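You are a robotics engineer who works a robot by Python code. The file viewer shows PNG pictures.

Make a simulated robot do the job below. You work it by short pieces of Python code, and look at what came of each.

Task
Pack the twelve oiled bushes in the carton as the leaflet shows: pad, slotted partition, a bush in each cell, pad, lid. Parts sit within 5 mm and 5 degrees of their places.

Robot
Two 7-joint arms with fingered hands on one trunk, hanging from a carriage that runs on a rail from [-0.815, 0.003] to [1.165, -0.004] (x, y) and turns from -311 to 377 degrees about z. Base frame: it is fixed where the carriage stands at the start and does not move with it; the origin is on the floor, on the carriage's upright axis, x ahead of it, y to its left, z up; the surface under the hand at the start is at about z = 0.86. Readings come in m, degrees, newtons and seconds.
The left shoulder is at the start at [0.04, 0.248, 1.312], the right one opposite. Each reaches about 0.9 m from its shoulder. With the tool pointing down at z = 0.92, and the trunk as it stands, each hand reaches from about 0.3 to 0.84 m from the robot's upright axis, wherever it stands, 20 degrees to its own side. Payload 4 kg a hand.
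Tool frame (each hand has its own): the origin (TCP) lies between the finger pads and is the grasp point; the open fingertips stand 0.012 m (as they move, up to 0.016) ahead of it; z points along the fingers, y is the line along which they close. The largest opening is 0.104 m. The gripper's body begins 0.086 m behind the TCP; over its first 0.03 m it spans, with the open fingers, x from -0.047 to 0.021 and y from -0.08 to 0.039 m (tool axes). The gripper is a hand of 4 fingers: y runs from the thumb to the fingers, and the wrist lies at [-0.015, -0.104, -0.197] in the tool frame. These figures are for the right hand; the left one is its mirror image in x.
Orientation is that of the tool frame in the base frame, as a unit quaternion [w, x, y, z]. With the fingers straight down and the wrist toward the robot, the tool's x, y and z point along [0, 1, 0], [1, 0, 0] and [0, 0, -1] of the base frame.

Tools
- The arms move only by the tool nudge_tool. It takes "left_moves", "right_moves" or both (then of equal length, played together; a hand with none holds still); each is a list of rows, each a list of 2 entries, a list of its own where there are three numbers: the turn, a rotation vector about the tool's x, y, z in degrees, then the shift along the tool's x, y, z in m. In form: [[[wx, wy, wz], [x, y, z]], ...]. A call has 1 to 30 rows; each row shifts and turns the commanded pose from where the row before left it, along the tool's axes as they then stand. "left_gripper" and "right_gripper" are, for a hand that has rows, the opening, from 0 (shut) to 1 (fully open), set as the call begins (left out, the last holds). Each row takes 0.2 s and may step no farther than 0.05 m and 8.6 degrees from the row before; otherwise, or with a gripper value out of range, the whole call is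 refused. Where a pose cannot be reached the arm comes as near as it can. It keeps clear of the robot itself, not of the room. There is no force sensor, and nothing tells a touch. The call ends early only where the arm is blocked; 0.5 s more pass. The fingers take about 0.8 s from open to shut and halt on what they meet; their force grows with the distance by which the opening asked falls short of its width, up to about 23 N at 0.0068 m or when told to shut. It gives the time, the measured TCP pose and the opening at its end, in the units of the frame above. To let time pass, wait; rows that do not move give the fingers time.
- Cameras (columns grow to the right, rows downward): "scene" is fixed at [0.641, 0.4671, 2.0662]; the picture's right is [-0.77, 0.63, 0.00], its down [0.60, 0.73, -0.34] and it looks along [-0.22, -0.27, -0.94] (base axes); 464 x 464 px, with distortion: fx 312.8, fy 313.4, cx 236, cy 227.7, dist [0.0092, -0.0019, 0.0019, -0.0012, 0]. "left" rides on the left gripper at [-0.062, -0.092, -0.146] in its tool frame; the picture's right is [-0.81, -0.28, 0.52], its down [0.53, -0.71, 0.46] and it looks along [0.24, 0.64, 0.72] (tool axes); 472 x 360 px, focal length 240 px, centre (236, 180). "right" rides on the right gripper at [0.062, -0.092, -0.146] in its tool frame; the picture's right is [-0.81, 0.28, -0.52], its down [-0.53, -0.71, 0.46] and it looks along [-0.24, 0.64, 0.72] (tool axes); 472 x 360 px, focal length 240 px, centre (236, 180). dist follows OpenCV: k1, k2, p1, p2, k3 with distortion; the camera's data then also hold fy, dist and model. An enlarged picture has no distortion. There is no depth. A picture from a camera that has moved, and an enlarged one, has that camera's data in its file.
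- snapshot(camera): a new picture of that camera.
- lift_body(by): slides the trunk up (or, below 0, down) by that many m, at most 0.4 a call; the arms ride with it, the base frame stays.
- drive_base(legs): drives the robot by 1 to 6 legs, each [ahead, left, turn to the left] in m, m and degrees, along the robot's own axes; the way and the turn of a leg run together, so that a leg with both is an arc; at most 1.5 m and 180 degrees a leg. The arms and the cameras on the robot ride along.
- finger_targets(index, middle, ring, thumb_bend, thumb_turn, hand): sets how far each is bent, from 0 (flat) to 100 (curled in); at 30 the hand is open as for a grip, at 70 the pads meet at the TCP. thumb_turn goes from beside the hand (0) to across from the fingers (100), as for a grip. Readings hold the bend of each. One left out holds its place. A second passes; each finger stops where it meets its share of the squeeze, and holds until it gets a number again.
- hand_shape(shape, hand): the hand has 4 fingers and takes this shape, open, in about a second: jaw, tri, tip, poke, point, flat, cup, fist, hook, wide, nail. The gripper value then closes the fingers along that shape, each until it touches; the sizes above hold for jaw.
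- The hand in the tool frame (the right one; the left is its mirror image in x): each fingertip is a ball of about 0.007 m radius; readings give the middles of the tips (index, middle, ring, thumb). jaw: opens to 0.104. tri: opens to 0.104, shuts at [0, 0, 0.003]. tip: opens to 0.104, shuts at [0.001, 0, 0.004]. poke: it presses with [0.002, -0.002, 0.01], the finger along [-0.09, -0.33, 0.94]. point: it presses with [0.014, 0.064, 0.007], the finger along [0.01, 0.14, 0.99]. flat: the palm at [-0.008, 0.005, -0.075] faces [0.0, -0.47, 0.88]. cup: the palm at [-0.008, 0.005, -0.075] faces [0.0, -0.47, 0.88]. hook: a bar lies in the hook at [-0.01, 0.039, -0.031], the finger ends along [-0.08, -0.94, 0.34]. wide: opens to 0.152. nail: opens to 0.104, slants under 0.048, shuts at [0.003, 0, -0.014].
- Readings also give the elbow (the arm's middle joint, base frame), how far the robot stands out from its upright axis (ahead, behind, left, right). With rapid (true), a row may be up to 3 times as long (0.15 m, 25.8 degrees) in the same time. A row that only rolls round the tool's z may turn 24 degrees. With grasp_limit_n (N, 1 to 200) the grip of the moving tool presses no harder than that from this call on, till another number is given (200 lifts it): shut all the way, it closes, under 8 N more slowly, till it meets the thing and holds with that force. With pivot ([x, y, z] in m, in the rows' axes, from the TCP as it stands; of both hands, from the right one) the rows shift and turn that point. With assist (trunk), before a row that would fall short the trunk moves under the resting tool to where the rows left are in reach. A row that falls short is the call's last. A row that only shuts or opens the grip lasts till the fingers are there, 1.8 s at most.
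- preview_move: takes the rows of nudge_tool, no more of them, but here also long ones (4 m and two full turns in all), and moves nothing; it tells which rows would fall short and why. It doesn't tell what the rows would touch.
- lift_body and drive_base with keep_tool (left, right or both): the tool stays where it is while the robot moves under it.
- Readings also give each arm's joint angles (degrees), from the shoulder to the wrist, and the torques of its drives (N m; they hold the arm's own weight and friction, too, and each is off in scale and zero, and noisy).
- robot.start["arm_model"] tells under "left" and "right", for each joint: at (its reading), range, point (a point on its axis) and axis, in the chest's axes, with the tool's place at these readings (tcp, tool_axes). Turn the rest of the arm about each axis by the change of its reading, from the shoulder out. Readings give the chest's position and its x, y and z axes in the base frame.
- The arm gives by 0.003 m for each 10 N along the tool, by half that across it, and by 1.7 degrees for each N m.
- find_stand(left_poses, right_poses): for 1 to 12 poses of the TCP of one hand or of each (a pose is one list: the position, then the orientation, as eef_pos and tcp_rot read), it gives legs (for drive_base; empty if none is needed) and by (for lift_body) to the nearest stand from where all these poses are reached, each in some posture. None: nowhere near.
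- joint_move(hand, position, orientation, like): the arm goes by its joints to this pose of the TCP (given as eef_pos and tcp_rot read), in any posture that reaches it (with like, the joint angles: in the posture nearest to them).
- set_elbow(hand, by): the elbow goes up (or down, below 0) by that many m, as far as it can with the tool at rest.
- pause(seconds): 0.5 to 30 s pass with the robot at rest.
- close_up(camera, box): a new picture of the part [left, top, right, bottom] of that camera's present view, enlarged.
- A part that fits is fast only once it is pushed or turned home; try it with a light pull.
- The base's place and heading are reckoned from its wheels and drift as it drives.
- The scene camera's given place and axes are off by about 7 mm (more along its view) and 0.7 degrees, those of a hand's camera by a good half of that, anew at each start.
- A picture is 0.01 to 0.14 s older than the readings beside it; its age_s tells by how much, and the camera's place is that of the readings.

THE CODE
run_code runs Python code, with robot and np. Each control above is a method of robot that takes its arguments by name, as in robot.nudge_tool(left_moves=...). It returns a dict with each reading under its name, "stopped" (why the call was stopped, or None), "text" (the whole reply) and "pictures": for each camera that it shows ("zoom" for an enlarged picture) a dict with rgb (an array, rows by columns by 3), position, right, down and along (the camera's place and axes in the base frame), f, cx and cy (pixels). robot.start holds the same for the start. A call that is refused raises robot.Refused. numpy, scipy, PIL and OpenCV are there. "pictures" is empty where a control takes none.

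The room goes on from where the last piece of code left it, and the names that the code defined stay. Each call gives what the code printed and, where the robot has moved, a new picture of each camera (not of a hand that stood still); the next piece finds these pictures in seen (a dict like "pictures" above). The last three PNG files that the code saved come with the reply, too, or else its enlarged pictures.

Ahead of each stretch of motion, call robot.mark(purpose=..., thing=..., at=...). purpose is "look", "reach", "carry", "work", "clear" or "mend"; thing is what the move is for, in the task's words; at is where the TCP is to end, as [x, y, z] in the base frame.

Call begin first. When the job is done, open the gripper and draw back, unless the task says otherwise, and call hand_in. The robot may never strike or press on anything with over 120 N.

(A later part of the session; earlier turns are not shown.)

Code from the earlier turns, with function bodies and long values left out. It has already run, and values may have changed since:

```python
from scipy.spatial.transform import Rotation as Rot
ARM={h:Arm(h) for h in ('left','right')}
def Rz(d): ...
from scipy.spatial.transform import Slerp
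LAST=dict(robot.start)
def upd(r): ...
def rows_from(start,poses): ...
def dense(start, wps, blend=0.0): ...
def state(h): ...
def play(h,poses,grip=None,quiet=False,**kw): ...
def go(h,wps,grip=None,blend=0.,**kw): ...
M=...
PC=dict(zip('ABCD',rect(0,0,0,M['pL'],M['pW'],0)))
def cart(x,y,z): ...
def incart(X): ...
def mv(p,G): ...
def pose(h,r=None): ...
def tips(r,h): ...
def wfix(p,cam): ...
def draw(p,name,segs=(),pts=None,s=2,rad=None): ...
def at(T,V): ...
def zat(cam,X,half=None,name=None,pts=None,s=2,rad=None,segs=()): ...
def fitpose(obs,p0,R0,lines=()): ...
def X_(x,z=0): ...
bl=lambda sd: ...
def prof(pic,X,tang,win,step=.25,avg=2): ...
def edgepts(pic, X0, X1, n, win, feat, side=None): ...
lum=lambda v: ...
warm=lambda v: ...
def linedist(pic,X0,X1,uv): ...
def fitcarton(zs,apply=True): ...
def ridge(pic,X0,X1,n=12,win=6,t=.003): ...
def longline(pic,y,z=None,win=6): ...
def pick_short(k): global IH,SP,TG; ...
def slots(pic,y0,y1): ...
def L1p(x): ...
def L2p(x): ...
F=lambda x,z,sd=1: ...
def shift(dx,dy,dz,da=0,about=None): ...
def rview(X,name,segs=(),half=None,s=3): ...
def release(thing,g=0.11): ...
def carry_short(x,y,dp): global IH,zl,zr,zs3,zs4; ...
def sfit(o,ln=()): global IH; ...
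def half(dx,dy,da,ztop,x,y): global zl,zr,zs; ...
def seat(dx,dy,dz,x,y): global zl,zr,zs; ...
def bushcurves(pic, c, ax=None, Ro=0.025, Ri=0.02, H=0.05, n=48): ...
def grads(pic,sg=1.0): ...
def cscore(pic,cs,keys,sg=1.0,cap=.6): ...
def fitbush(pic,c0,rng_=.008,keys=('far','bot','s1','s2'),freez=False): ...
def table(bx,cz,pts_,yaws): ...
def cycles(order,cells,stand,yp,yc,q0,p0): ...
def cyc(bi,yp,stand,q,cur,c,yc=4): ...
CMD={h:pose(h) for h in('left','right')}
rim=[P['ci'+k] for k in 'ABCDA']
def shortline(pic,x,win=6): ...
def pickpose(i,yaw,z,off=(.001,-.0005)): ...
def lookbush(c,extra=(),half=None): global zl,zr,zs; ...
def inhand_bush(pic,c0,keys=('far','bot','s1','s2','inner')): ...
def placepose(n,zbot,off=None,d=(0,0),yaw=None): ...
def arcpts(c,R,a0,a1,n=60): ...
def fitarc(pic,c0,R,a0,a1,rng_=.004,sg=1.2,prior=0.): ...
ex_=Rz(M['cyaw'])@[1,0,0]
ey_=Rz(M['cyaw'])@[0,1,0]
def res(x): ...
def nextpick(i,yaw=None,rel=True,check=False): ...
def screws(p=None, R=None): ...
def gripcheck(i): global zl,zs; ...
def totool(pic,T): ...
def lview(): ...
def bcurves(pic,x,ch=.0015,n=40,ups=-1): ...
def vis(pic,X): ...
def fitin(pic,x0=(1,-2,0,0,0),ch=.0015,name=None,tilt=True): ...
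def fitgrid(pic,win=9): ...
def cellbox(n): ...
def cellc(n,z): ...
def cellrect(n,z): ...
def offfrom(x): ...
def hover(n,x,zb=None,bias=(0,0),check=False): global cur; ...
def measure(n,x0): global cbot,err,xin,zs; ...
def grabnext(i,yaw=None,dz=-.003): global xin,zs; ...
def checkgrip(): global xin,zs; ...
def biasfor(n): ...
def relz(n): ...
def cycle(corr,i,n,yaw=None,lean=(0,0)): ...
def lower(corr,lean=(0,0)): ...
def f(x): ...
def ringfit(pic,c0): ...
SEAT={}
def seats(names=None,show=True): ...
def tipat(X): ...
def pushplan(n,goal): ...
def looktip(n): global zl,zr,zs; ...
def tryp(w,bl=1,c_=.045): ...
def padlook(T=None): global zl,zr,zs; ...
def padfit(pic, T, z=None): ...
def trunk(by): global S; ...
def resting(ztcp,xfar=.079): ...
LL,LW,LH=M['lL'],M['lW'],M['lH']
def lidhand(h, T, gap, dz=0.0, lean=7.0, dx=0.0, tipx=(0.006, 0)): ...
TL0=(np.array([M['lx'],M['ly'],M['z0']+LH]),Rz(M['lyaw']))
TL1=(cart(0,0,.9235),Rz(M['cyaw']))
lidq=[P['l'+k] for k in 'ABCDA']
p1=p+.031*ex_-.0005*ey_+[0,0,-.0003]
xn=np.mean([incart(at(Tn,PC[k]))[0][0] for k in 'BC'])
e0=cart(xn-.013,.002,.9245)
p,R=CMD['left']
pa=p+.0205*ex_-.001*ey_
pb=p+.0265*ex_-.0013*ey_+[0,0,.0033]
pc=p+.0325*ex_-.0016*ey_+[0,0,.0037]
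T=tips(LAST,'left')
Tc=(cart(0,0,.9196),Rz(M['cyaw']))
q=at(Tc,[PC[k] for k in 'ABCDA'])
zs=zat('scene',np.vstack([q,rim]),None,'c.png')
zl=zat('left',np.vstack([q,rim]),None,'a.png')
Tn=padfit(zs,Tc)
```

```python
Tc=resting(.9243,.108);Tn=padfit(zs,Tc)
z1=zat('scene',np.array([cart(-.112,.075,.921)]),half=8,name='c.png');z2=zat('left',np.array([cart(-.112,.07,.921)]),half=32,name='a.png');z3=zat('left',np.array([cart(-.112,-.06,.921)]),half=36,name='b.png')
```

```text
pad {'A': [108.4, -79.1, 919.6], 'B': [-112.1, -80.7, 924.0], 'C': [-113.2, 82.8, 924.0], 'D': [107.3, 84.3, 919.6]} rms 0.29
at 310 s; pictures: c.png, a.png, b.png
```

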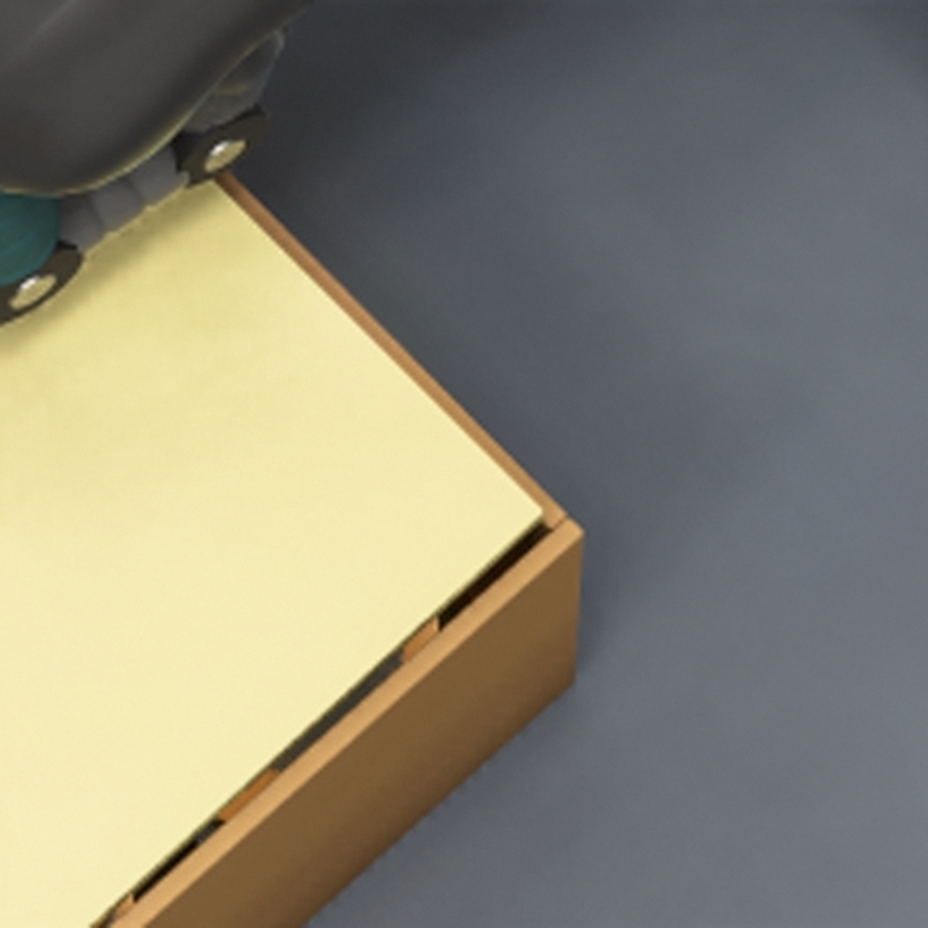

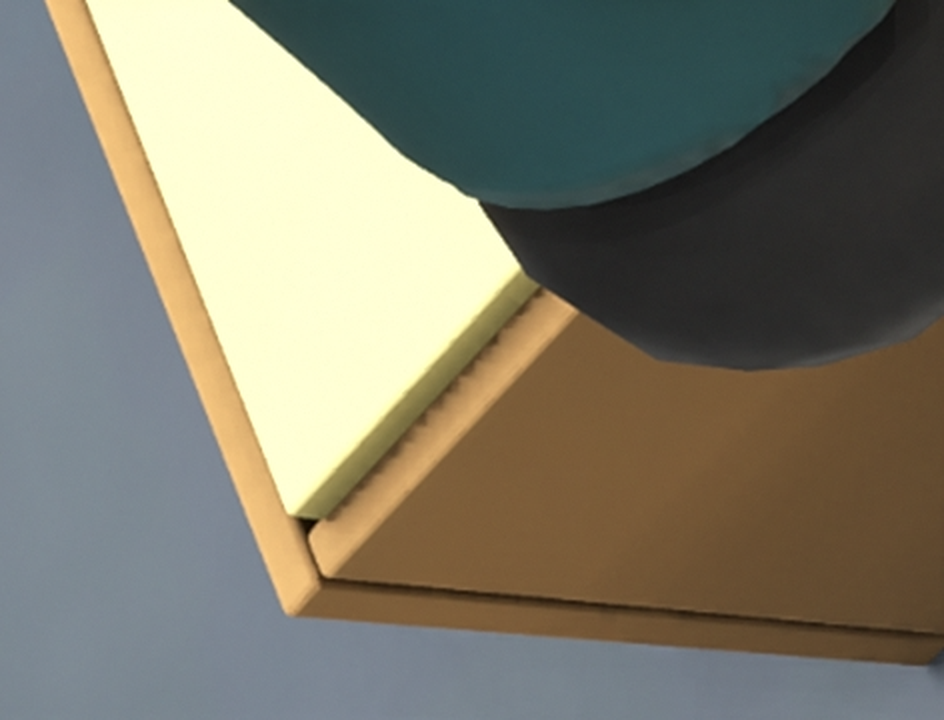

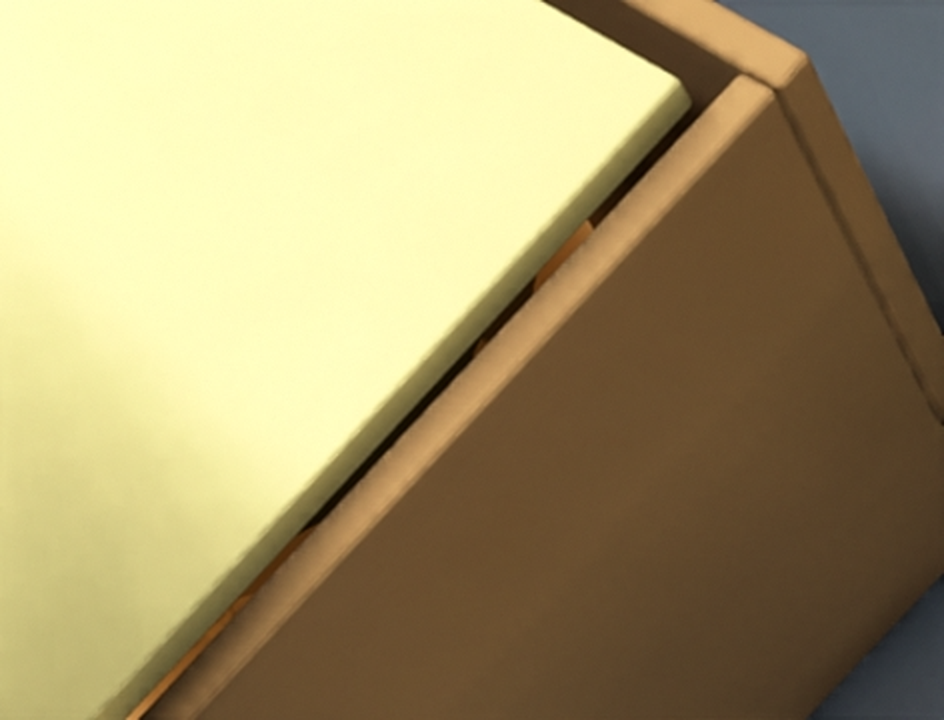

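```python
p,R=CMD['left']
go('left',[(p+.004*ex_+[0,0,.0005],R,.002)])
T=tips(LAST,'left');print(np.round(incart(T[0])*1e3,1),LAST['left_joint torques'])
Tc=(cart(0,0,.9196),Rz(M['cyaw']));q=at(Tc,[PC[k] for k in 'ABCDA'])
zs=zat('scene',np.vstack([q,rim]),None,'c.png');Tn=padfit(zs,Tc)
z2=zat('left',np.array([cart(-.112,.07,.921)]),half=32,name='a.png');z3=zat('left',np.array([cart(-.112,-.06,.921)]),half=36,name='b.png')
```

```text
left t=311.0 pos [0.4094 0.1    0.9311] err mm [ 0.6 -0.8 -0.4] deg [-0.07  0.09  0.03] w 0.0003 q [2.8, 24.2, -43.8, 93.7, -1.8, -47.3, 37.0] elbow [0.052, 0.3625, 1.2225] chest [-0.0229, -0.0008, 1.5267] stopped None
[[-107.2    0.2  928.2]] [7.45, 1.45, 3.27, 6.39, -0.37, 0.44, 0.01]
pad {'A': [110.4, -79.9, 919.6], 'B': [-110.1, -81.0, 919.6], 'C': [-110.9, 82.4, 919.6], 'D': [109.6, 83.5, 919.6]} rms 0.41
at 311 s; pictures: scene, left, c.png, a.png, b.png
```

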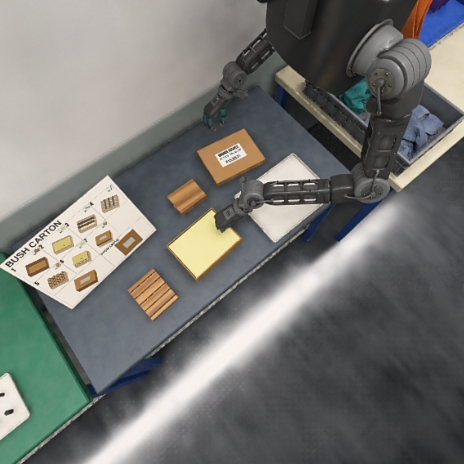

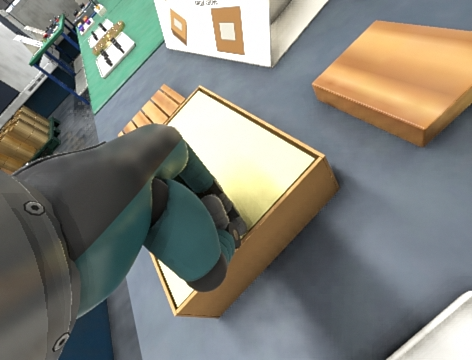

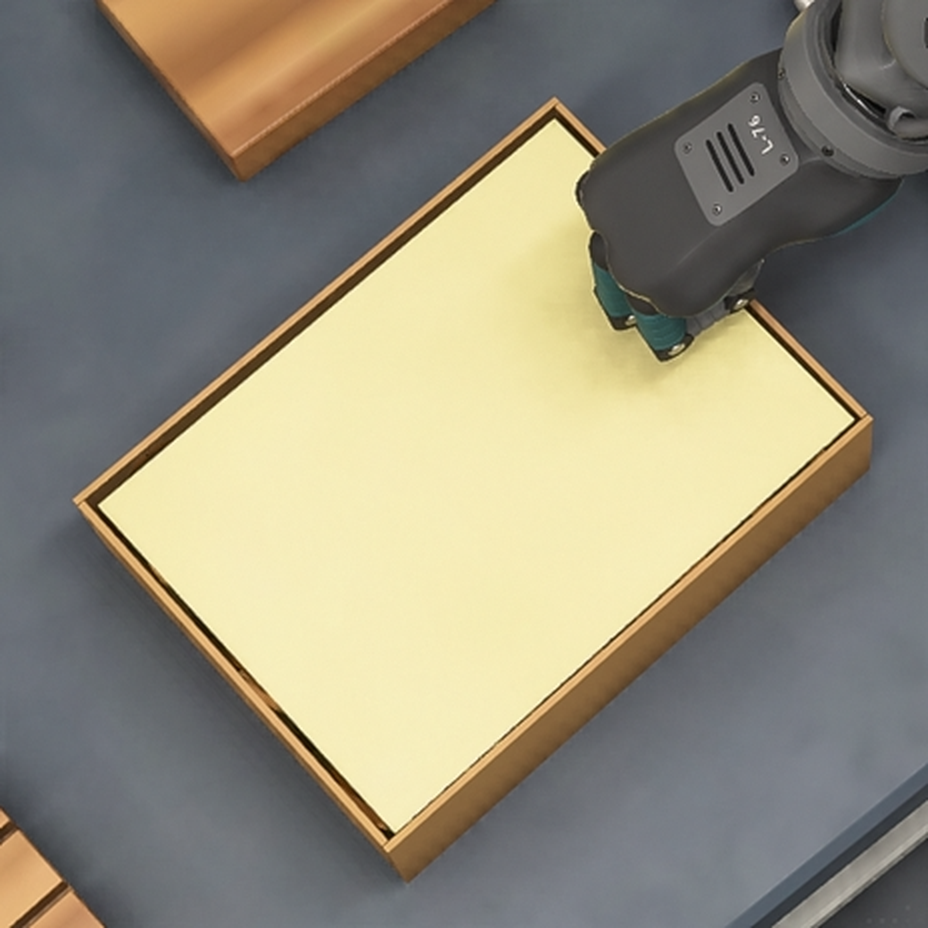

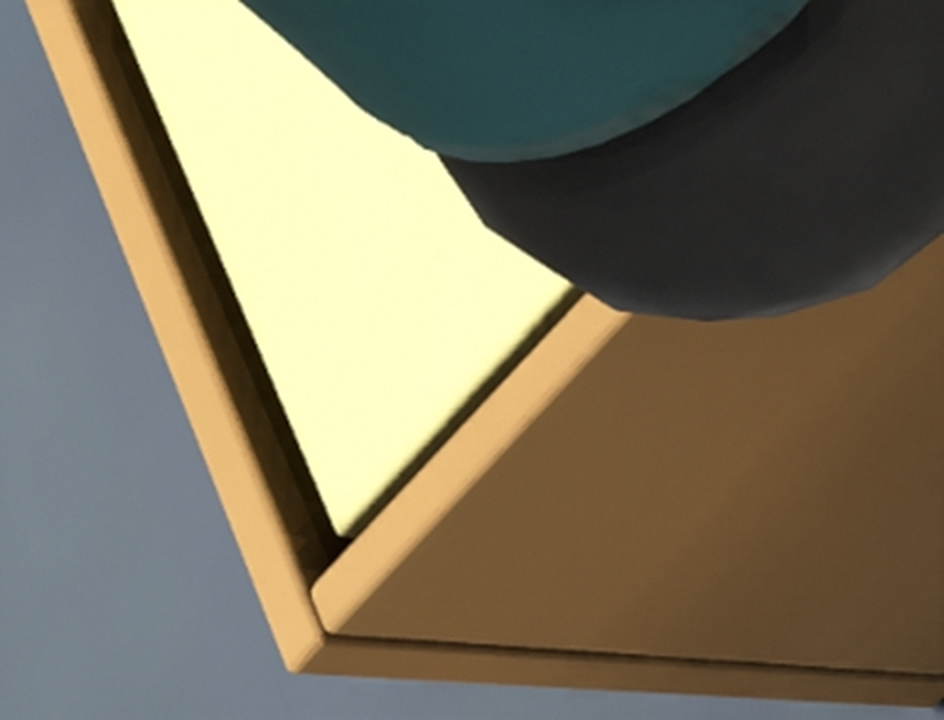

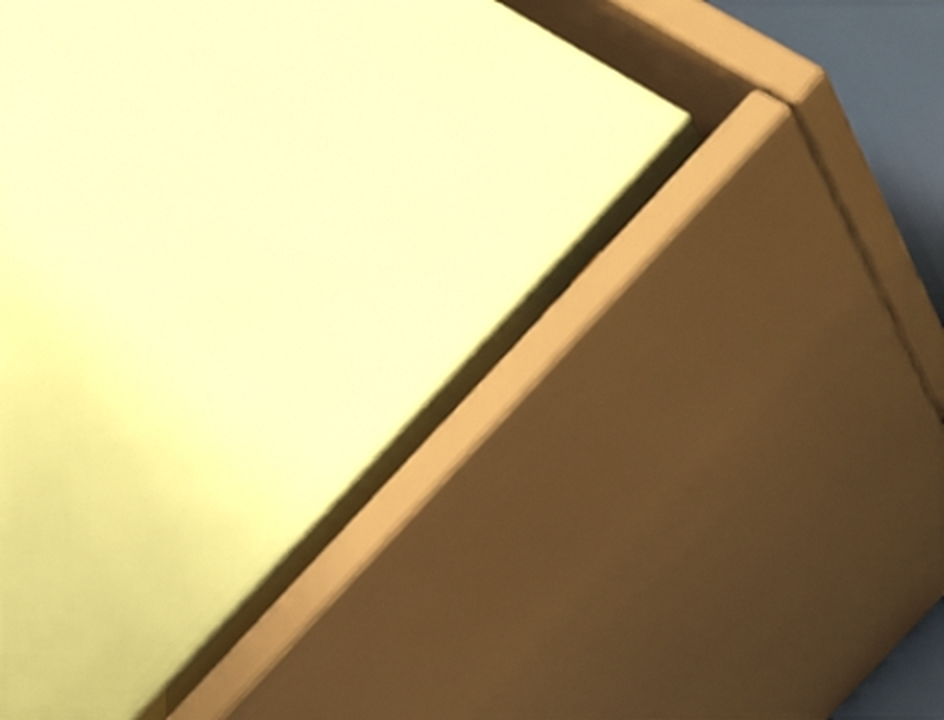

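```python
def play2(pl,pr,gl=None,gr=None,**kw):
    assert len(pl)==len(pr) and len(pl)<=30
    a=dict(left_moves=rows_from(CMD['left'],pl),right_moves=rows_from(CMD['right'],pr))
    if gl is not None:a['left_gripper']=float(gl)
    if gr is not None:a['right_gripper']=float(gr)
    r=upd(robot.nudge_tool(**a,**kw));CMD['left']=pl[-1];CMD['right']=pr[-1]
    if r['stopped']:print('STOPPED',r['text']);CMD['left']=pose('left');CMD['right']=pose('right')
    state('left');state('right');return r
def prev2(pl,pr):return robot.preview_move(left_moves=rows_from(CMD['left'],pl),right_moves=rows_from(CMD['right'],pr))['text'].split('\n')[0]
preL=lidhand('left',TL0,.012,.075);p,R=CMD['left']
robot.mark(purpose='reach',thing='lid',at=lidhand('left',TL0,0)[0].tolist())
ps=dense(CMD['left'],[(p+[-.005,0,.028],R,.016),preL+(.042,)],1.3)
print(len(ps),robot.preview_move(left_moves=rows_from(CMD['left'],ps))['text'].split('\n')[0])
play('left',ps)
upd(robot.hand_shape(shape='jaw',hand='left'));print(LAST['left_fingertips'])
zs=zat('scene',np.array(rim),None);fitcarton(zs);padfit(zs,(cart(0,0,.9196),Rz(M['cyaw'])));draw(zs,'b.png')
T=tips(LAST,'left');zl=wfix(robot.snapshot(camera='left')['pictures']['left'],'left');draw(zl,'a.png',segs=[lidq],pts=T,rad=.007,s=2)
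zs=zat('scene',np.array(lidq),None,'c.png',segs=[lidq],pts=T,rad=.007);print(screws()[:2])
```

```text
9 every row is in reach
left t=313.3 pos [ 0.2009 -0.0357  0.9537] err mm [ 0.4 -2.  -1. ] deg [-0.11 -0.18 -0.11] w 0.0003 q [-23.2, 13.3, -52.7, 107.0, -38.2, -55.0, 60.5] elbow [-0.095, 0.3006, 1.2243] chest [-0.0229, -0.0008, 1.5263] stopped None
[[-0.0041, 0.0509, 0.0054], [0.0108, 0.055, 0.0046], [0.0281, 0.0507, 0.0018], [-0.0002, -0.0571, 0.0023]]
carton [0.515  0.1051 3.7747 0.2279 0.171 ] shift mm [0.16 0.03] n [30, 30, 30, 30] rms 0.02
pad {'A': [110.0, -80.7, 919.6], 'B': [-110.5, -80.7, 919.6], 'C': [-110.5, 82.7, 919.6], 'D': [110.1, 82.7, 919.6]} rms 0.42
(array([-0.0005, -0.0011,  0.    ]), np.float64(25.354965298053898))
at 314 s; pictures: scene, left, b.png, a.png, c.png
```

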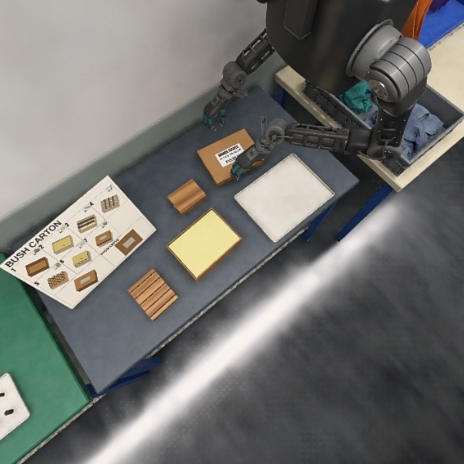

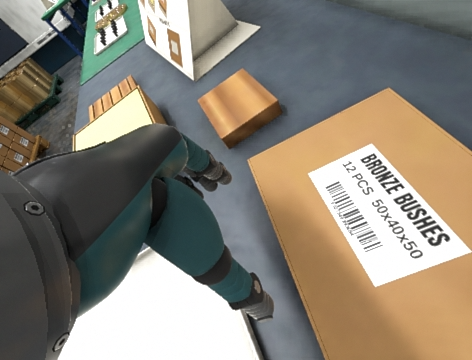

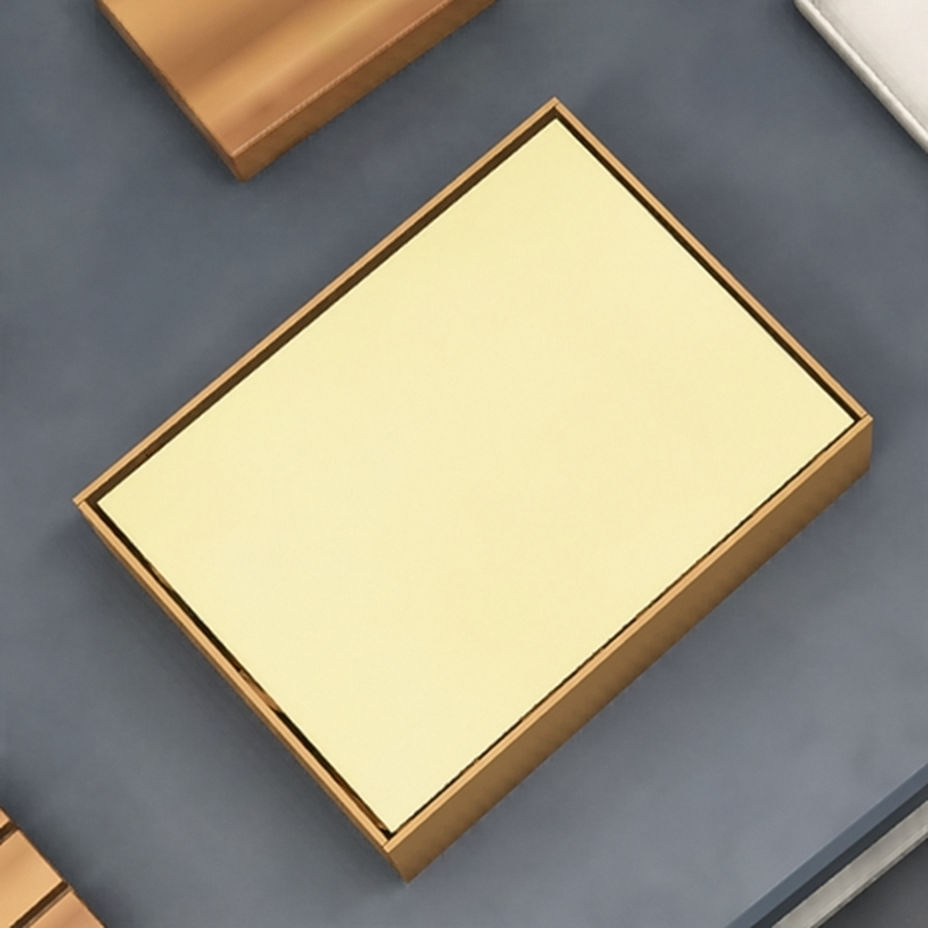

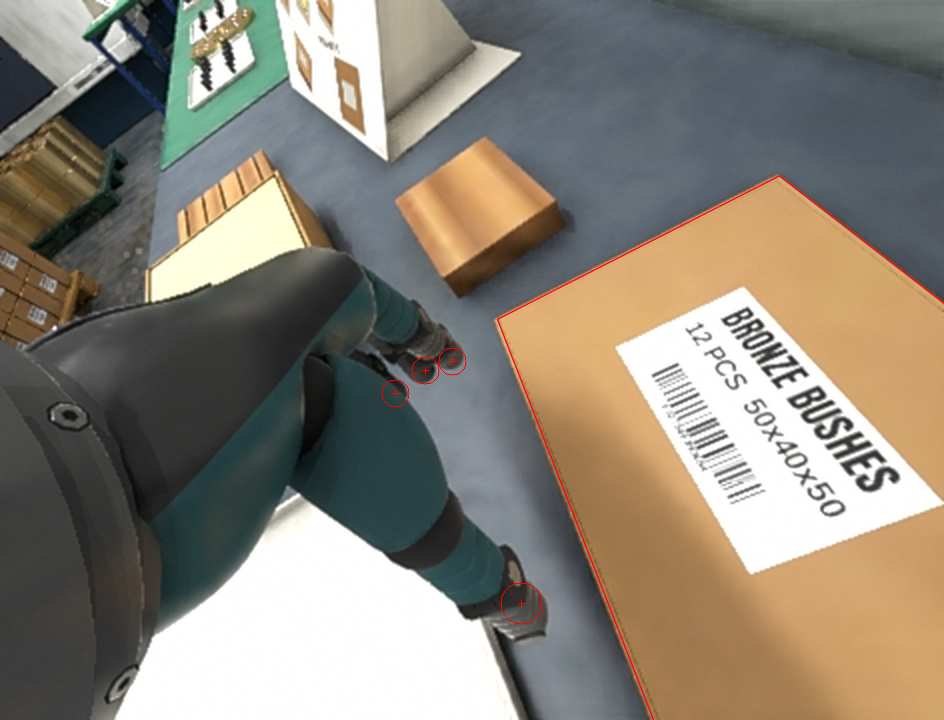

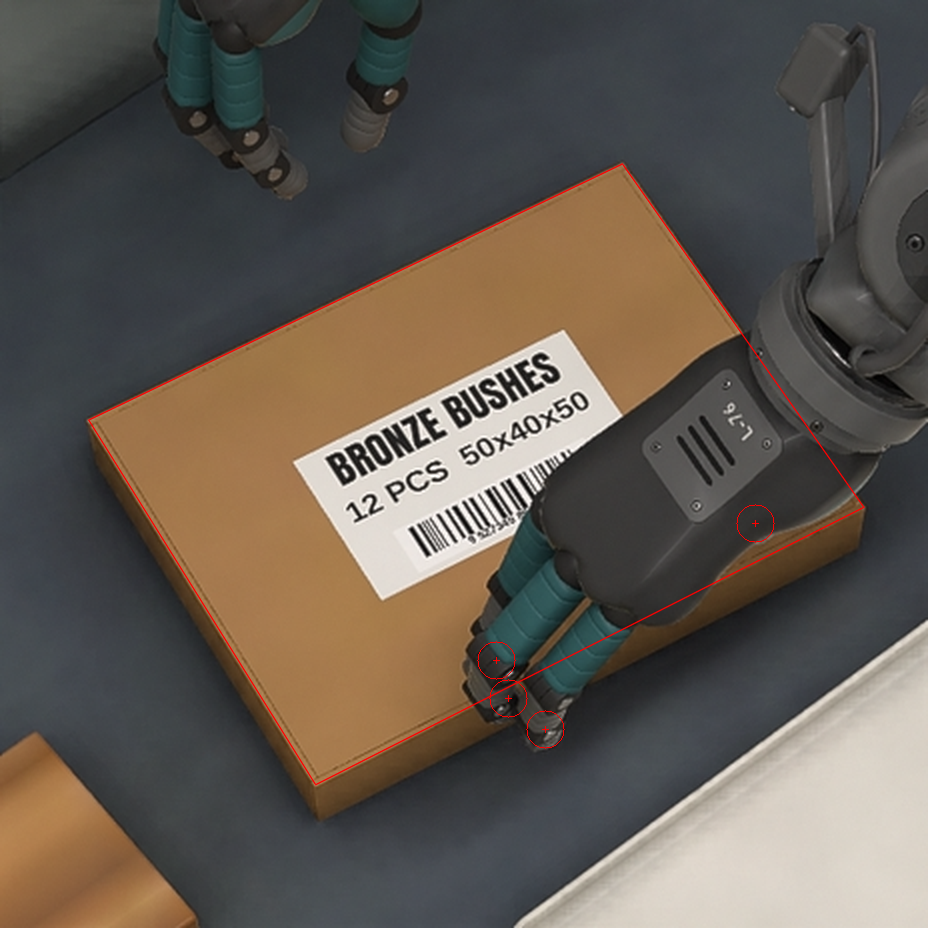

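```python
def both(T,gap,dz=0.):return [lidhand(h,T,gap,dz) for h in('left','right')]
def dense2(wps,blend=0.):
    # wps: (left pose,right pose,rows)
    out=[]
    for k,h in enumerate(('left','right')):
        cur_=CMD[h];o=[]
        for w in wps:
            sl=Slerp([0,1],Rot.from_matrix([cur_[1],w[k][1]]))
            o+=[(cur_[0]+(w[k][0]-cur_[0])*(i+1)/w[2],sl((i+1)/w[2]).as_matrix()) for i in range(w[2])];cur_=w[k]
        out.append(o)
    return out
pl,pr=dense2([(*both(TL0,.010,.02),3),(*both(TL0,.007,0),2)])
print(prev2(pl,pr));play2(pl,pr,gr=1.0,grasp_limit_n=200)
def inlid(X,T):return np.round((np.array(X)-T[0])@T[1]*1e3,1)
for h in('left','right'):print(h,LAST[h+'_fingertips'],inlid(tips(LAST,h),TL0).tolist())
TT=np.vstack([tips(LAST,h)[[0,3]] for h in('left','right')])
zl=zat('left',TT[:2],None);draw(zl,'a.png',segs=[lidq],pts=TT,rad=.007,s=2)
zr=zat('right',TT[2:],None);draw(zr,'b.png',segs=[lidq],pts=TT,rad=.007,s=2)
zs=zat('scene',np.array(lidq),None,'c.png',segs=[lidq],pts=TT,rad=.007)
```

```text
every row is in reach
left t=316.0 pos [ 0.2013 -0.0376  0.8799] err mm [1.6 1.  0.2] deg [-0.02 -0.1  -0.12] w 0.1018 q [-20.6, 9.7, -51.3, 91.1, -43.0, -45.1, 68.2] elbow [-0.0795, 0.2776, 1.2163] chest [-0.0229, -0.0008, 1.5267] stopped None
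right t=316.0 pos [ 0.1641 -0.251   0.8799] err mm [-0.3  1.3  0.2] deg [-0.12 -0.17  0.18] w 0.1032 q [-51.2, -0.2, 3.1, 106.5, 3.9, -18.1, 9.8] elbow [-0.2175, -0.25, 1.2992] chest [-0.0229, -0.0008, 1.5267] stopped None
left [[-0.0071, 0.0595, 0.0032], [0.0115, 0.0582, 0.0044], [0.0263, 0.0582, 0.0005], [0.0002, -0.0591, 0.0022]] [[61.5, 105.0, -11.3], [59.4, 123.2, -14.7], [58.6, 138.4, -12.7], [-57.3, 106.7, -10.7]]
right [[0.0064, 0.0583, 0.0028], [-0.0109, 0.0595, 0.0037], [-0.0274, 0.0597, -0.0004], [0.0007, -0.0594, 0.0017]] [[58.3, -103.1, -10.9], [58.7, -120.2, -13.9], [58.2, -137.0, -11.8], [-59.5, -103.4, -10.2]]
at 316 s; pictures: scene, right, left, a.png, b.png, c.png
```

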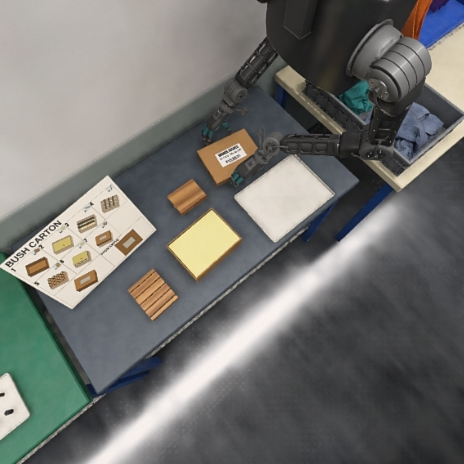

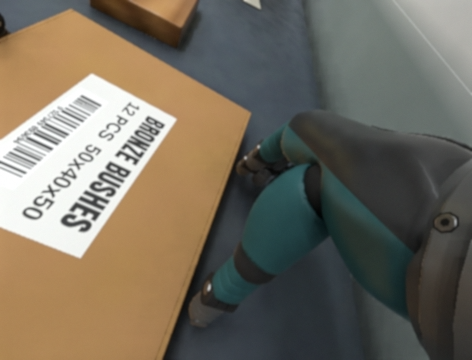

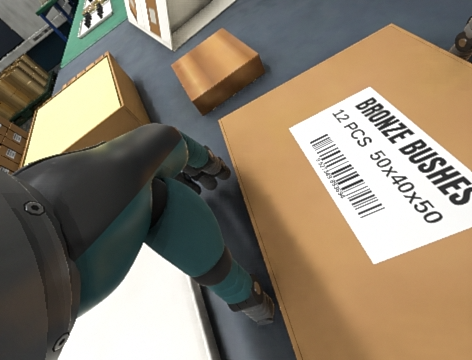

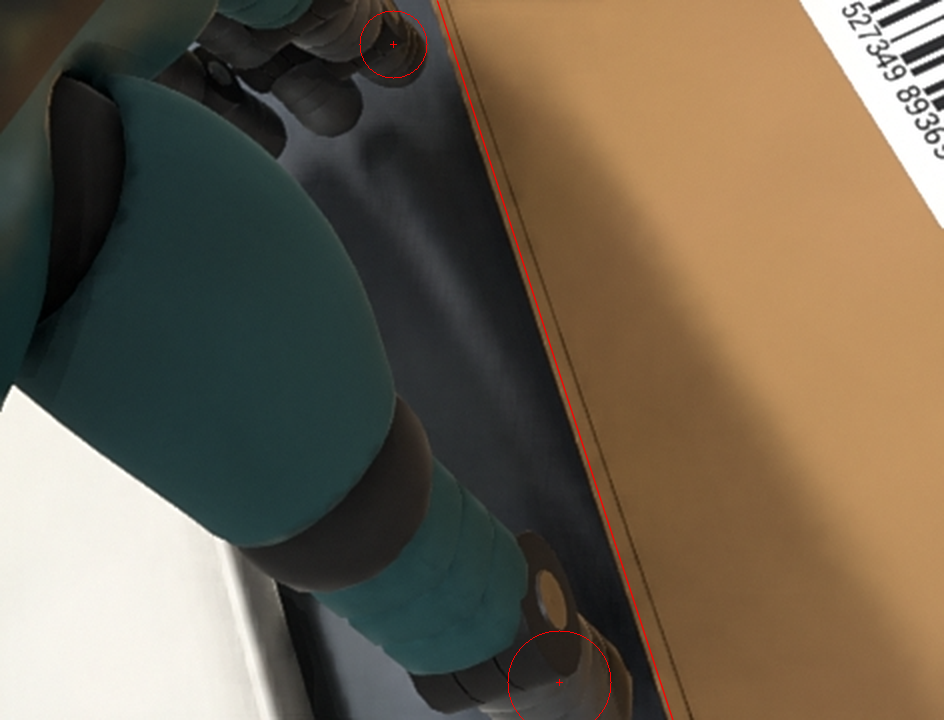

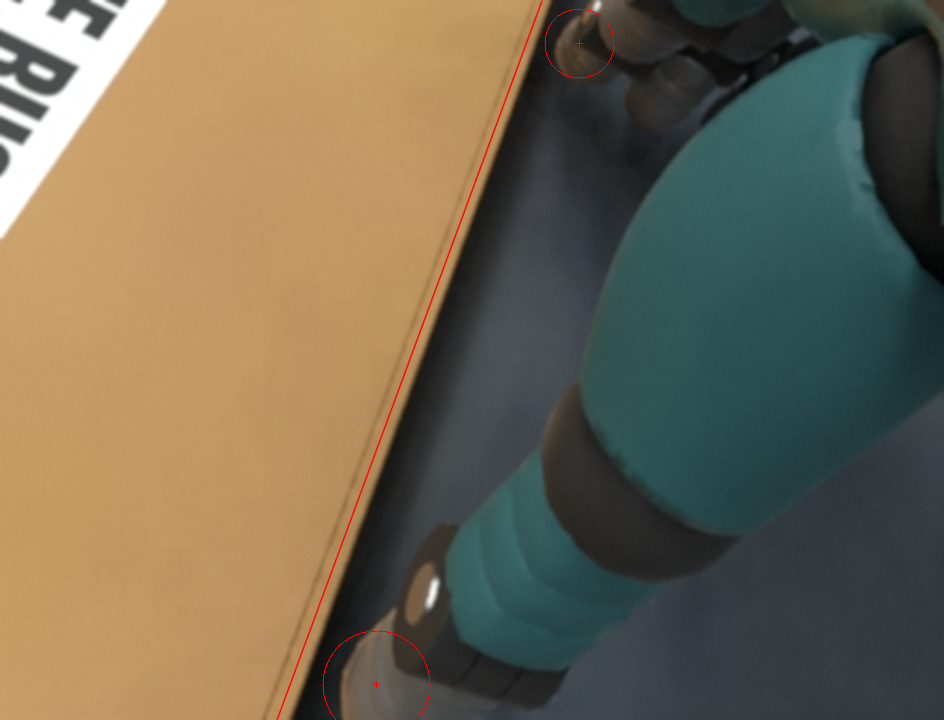

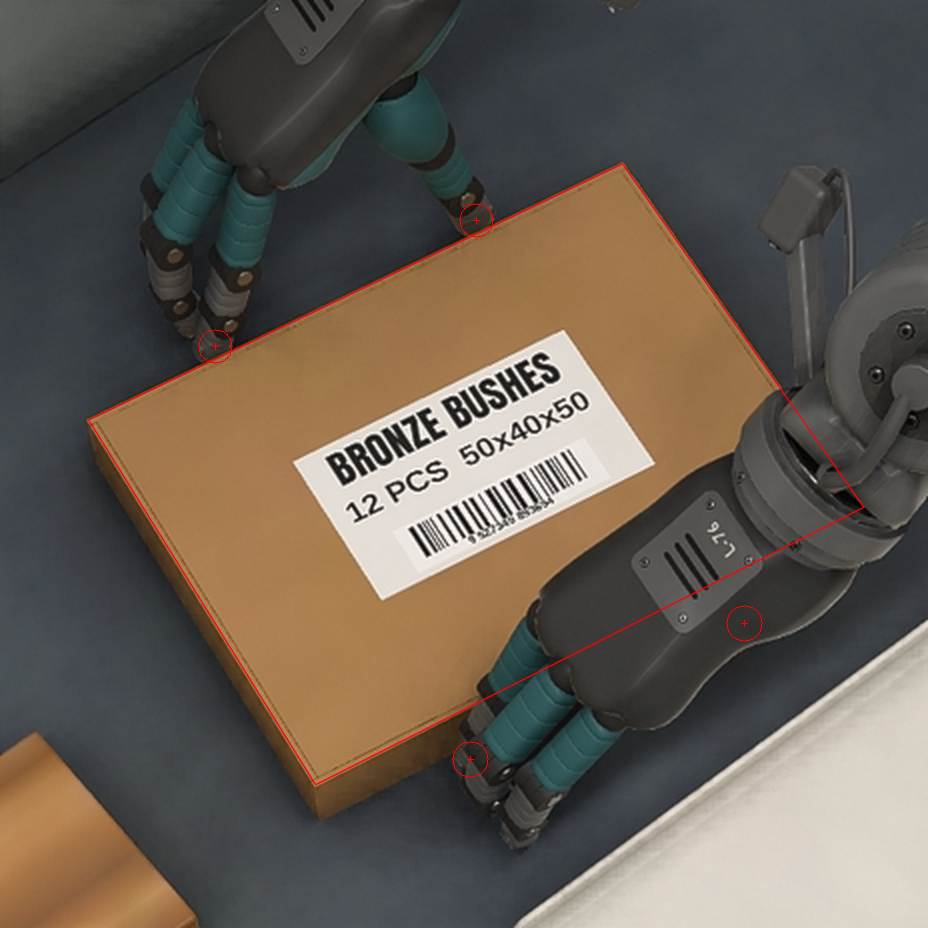

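```python
tq={h:np.array(LAST[h+'_joint torques']) for h in CMD}
def force(h,t0):
    q=np.array(LAST[h+'_joint angles']);pc,Rc,Ps,As=ARM[h].fk(q,True);J=np.cross(As,pc-Ps)
    return np.round(np.linalg.lstsq(J,np.array(LAST[h+'_joint torques'])-t0,rcond=None)[0],1)
GAP=-.003
pl,pr=dense2([(*both(TL0,.002,0),1),(*both(TL0,GAP,0),2)]);play2(pl,pr)
for h in CMD:print(h,'force',force(h,tq[h]),np.round(np.array(LAST[h+'_joint torques'])-tq[h],2),LAST[h+'_fingertips'],inlid(tips(LAST,h)[[0,3]],TL0).tolist())
TT=np.vstack([tips(LAST,h)[[0,3]] for h in('left','right')])
zl=zat('left',TT[:2],half=150);draw(zl,'a.png',segs=[lidq],s=2)
zr=zat('right',TT[2:],half=150);draw(zr,'b.png',segs=[lidq],s=2)
zs=zat('scene',np.array(lidq),None,'c.png',segs=[lidq],pts=TT,rad=.007)
```

```text
left t=317.1 pos [ 0.1991 -0.0465  0.8789] err mm [ 1.   2.  -0.8] deg [ 0.15 -0.11 -0.03] w 0.1018 q [-20.4, 8.4, -51.6, 90.1, -43.9, -45.5, 68.3] elbow [-0.0822, 0.2716, 1.2156] chest [-0.0229, -0.0009, 1.5263] stopped None
right t=317.1 pos [ 0.1665 -0.2446  0.8802] err mm [ 0.4 -2.1  0.5] deg [-0.12 -0.17  0.18] w 0.0983 q [-50.9, -1.1, 2.4, 106.7, 1.2, -18.4, 11.5] elbow [-0.2146, -0.2439, 1.2954] chest [-0.0229, -0.0009, 1.5263] stopped None
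left force [ 0.8 -6.1 -2.8] [-0.12 -3.   -1.68  0.19  0.19  0.6   0.04] [[-0.0048, 0.0592, 0.0031], [0.0115, 0.0582, 0.0044], [0.0263, 0.0582, 0.0005], [0.0021, -0.0589, 0.002]] [[60.4, 98.2, -12.5], [-57.9, 99.4, -11.7]]
right force [0.2 4.  0. ] [ 0.1  -0.89 -2.54  0.02  0.22  0.18  0.12] [[0.0055, 0.0577, 0.0029], [-0.0109, 0.0595, 0.0037], [-0.0274, 0.0597, -0.0004], [-0.0013, -0.0596, 0.0019]] [[59.0, -97.2, -10.8], [-58.5, -98.6, -10.3]]
at 317 s; pictures: scene, right, left, a.png, b.png, c.png
```

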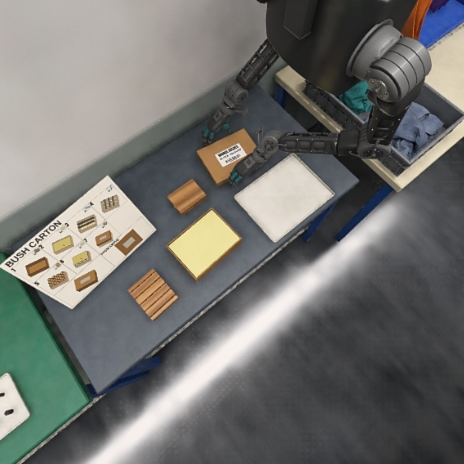

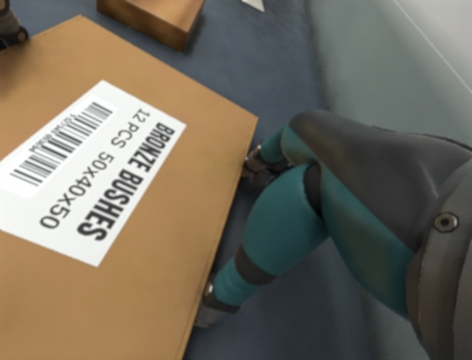

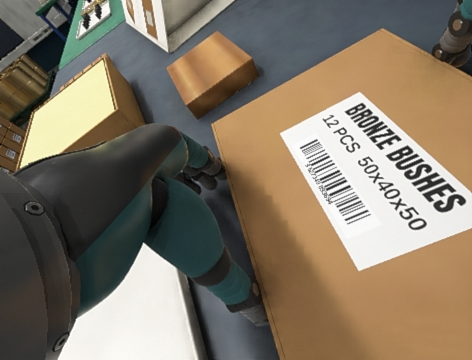

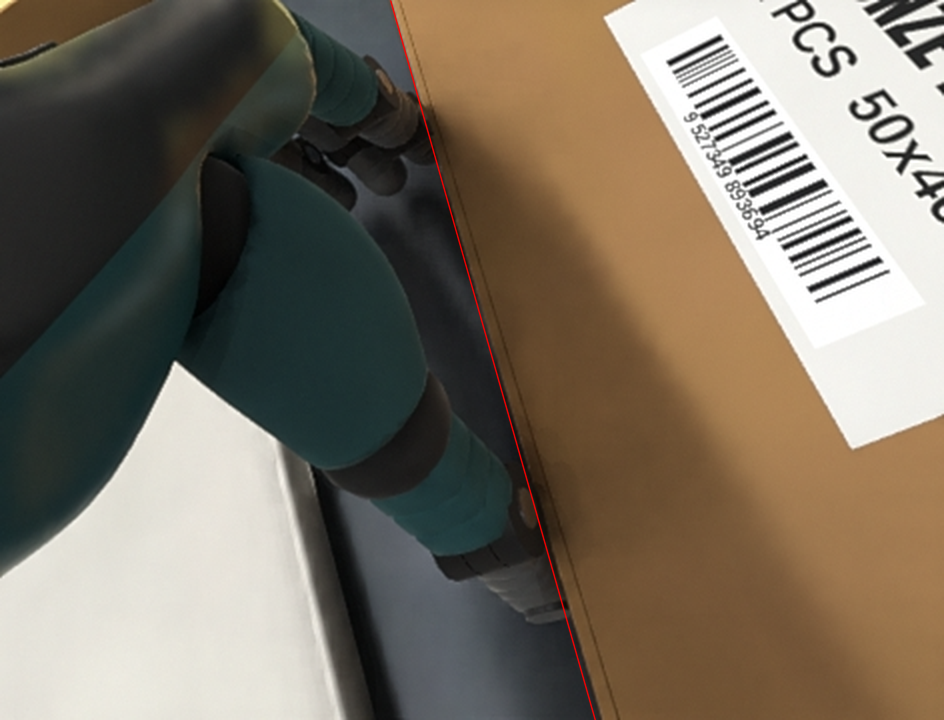

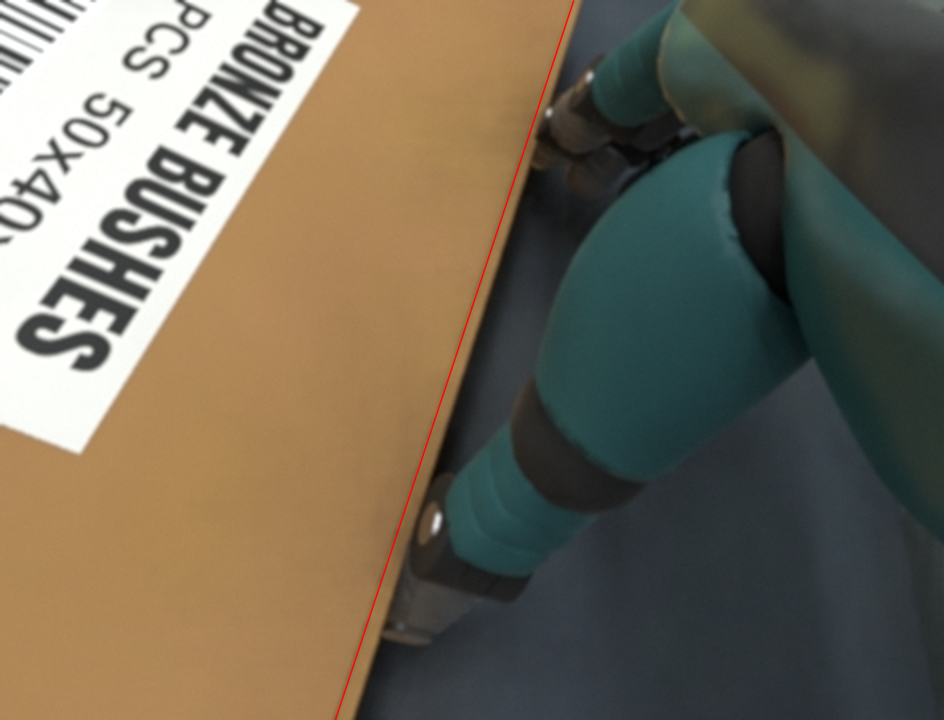

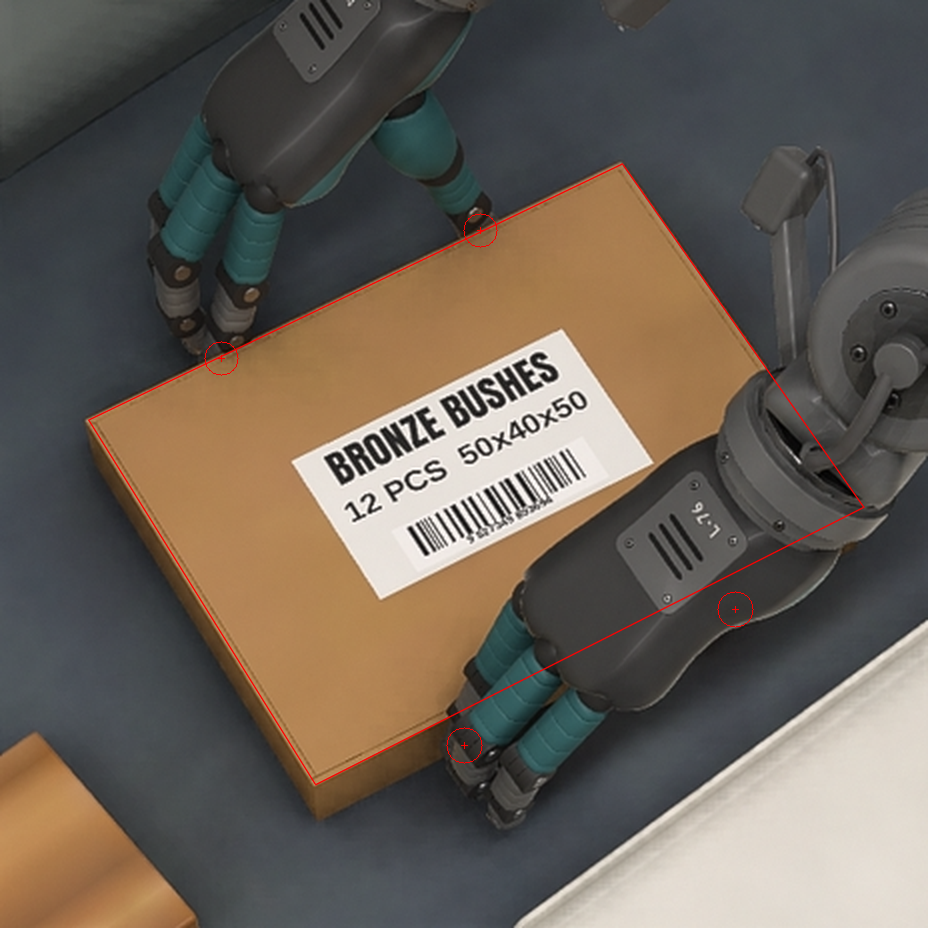

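```python
GAP=-.0062
pl,pr=dense2([(*both(TL0,GAP,0),1)]);play2(pl,pr)
for h in CMD:print(h,'force',force(h,tq[h]),LAST[h+'_fingertips'])
robot.mark(purpose='carry',thing='lid',at=lidhand('left',TL1,GAP)[0].tolist())
z_=CMD['left'][0][2];trunk(.03);TLc=(TL0[0]+[0,0,CMD['left'][0][2]-z_],TL0[1])
for h in CMD:print(h,'force',force(h,tq[h]))
LC={k:np.array([x*LL/2,y*LW/2,0]) for k,(x,y) in dict(A=(1,-1),B=(-1,-1),C=(-1,1),D=(1,1)).items()}
def lidlook(T):
    global zs,zl,zr
    q=at(T,[LC[k] for k in 'ABCDA']);qb=q-T[1][:,2]*LH
    zs=zat('scene',np.vstack([q,qb]),None,'c.png',segs=[q,qb[[0,3,2]]])
    zl=wfix(robot.snapshot(camera='left')['pictures']['left'],'left');draw(zl,'a.png',segs=[q[:2],q[2:]],s=2)
    zr=wfix(robot.snapshot(camera='right')['pictures']['right'],'right');draw(zr,'b.png',segs=[q[:2],q[2:]],s=2)
lidlook(TLc)
```

```text
left t=317.8 pos [ 0.1991 -0.0486  0.8786] err mm [ 1.5  3.  -1.1] deg [ 0.15 -0.1   0.13] w 0.0948 q [-20.5, 8.0, -51.6, 89.7, -44.4, -45.6, 68.6] elbow [-0.0804, 0.271, 1.2161] chest [-0.0228, -0.0008, 1.5263] stopped None
right t=317.8 pos [ 0.1654 -0.2431  0.8811] err mm [-1.2 -3.8  1.4] deg [-0.35 -0.07  0.19] w 0.0984 q [-51.0, -1.5, 2.4, 106.7, 0.8, -18.4, 11.5] elbow [-0.2139, -0.2423, 1.2977] chest [-0.0228, -0.0008, 1.5263] stopped None
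left force [  0.9 -11.5  -5.3] [[-0.0039, 0.0579, 0.0018], [0.0115, 0.0582, 0.0044], [0.0263, 0.0582, 0.0005], [0.003, -0.0586, 0.0012]]
right force [ 1.3  7.9 -0.8] [[0.0055, 0.0577, 0.0029], [-0.0109, 0.0595, 0.0037], [-0.0274, 0.0597, -0.0004], [-0.0023, -0.0593, 0.0007]]
trunk 0.0294 None
left force [ -1.5 -13.5  -2.2]
right force [ 2.2 10.4  1.1]
at 319 s; pictures: scene, right, left, c.png, a.png, b.png
```

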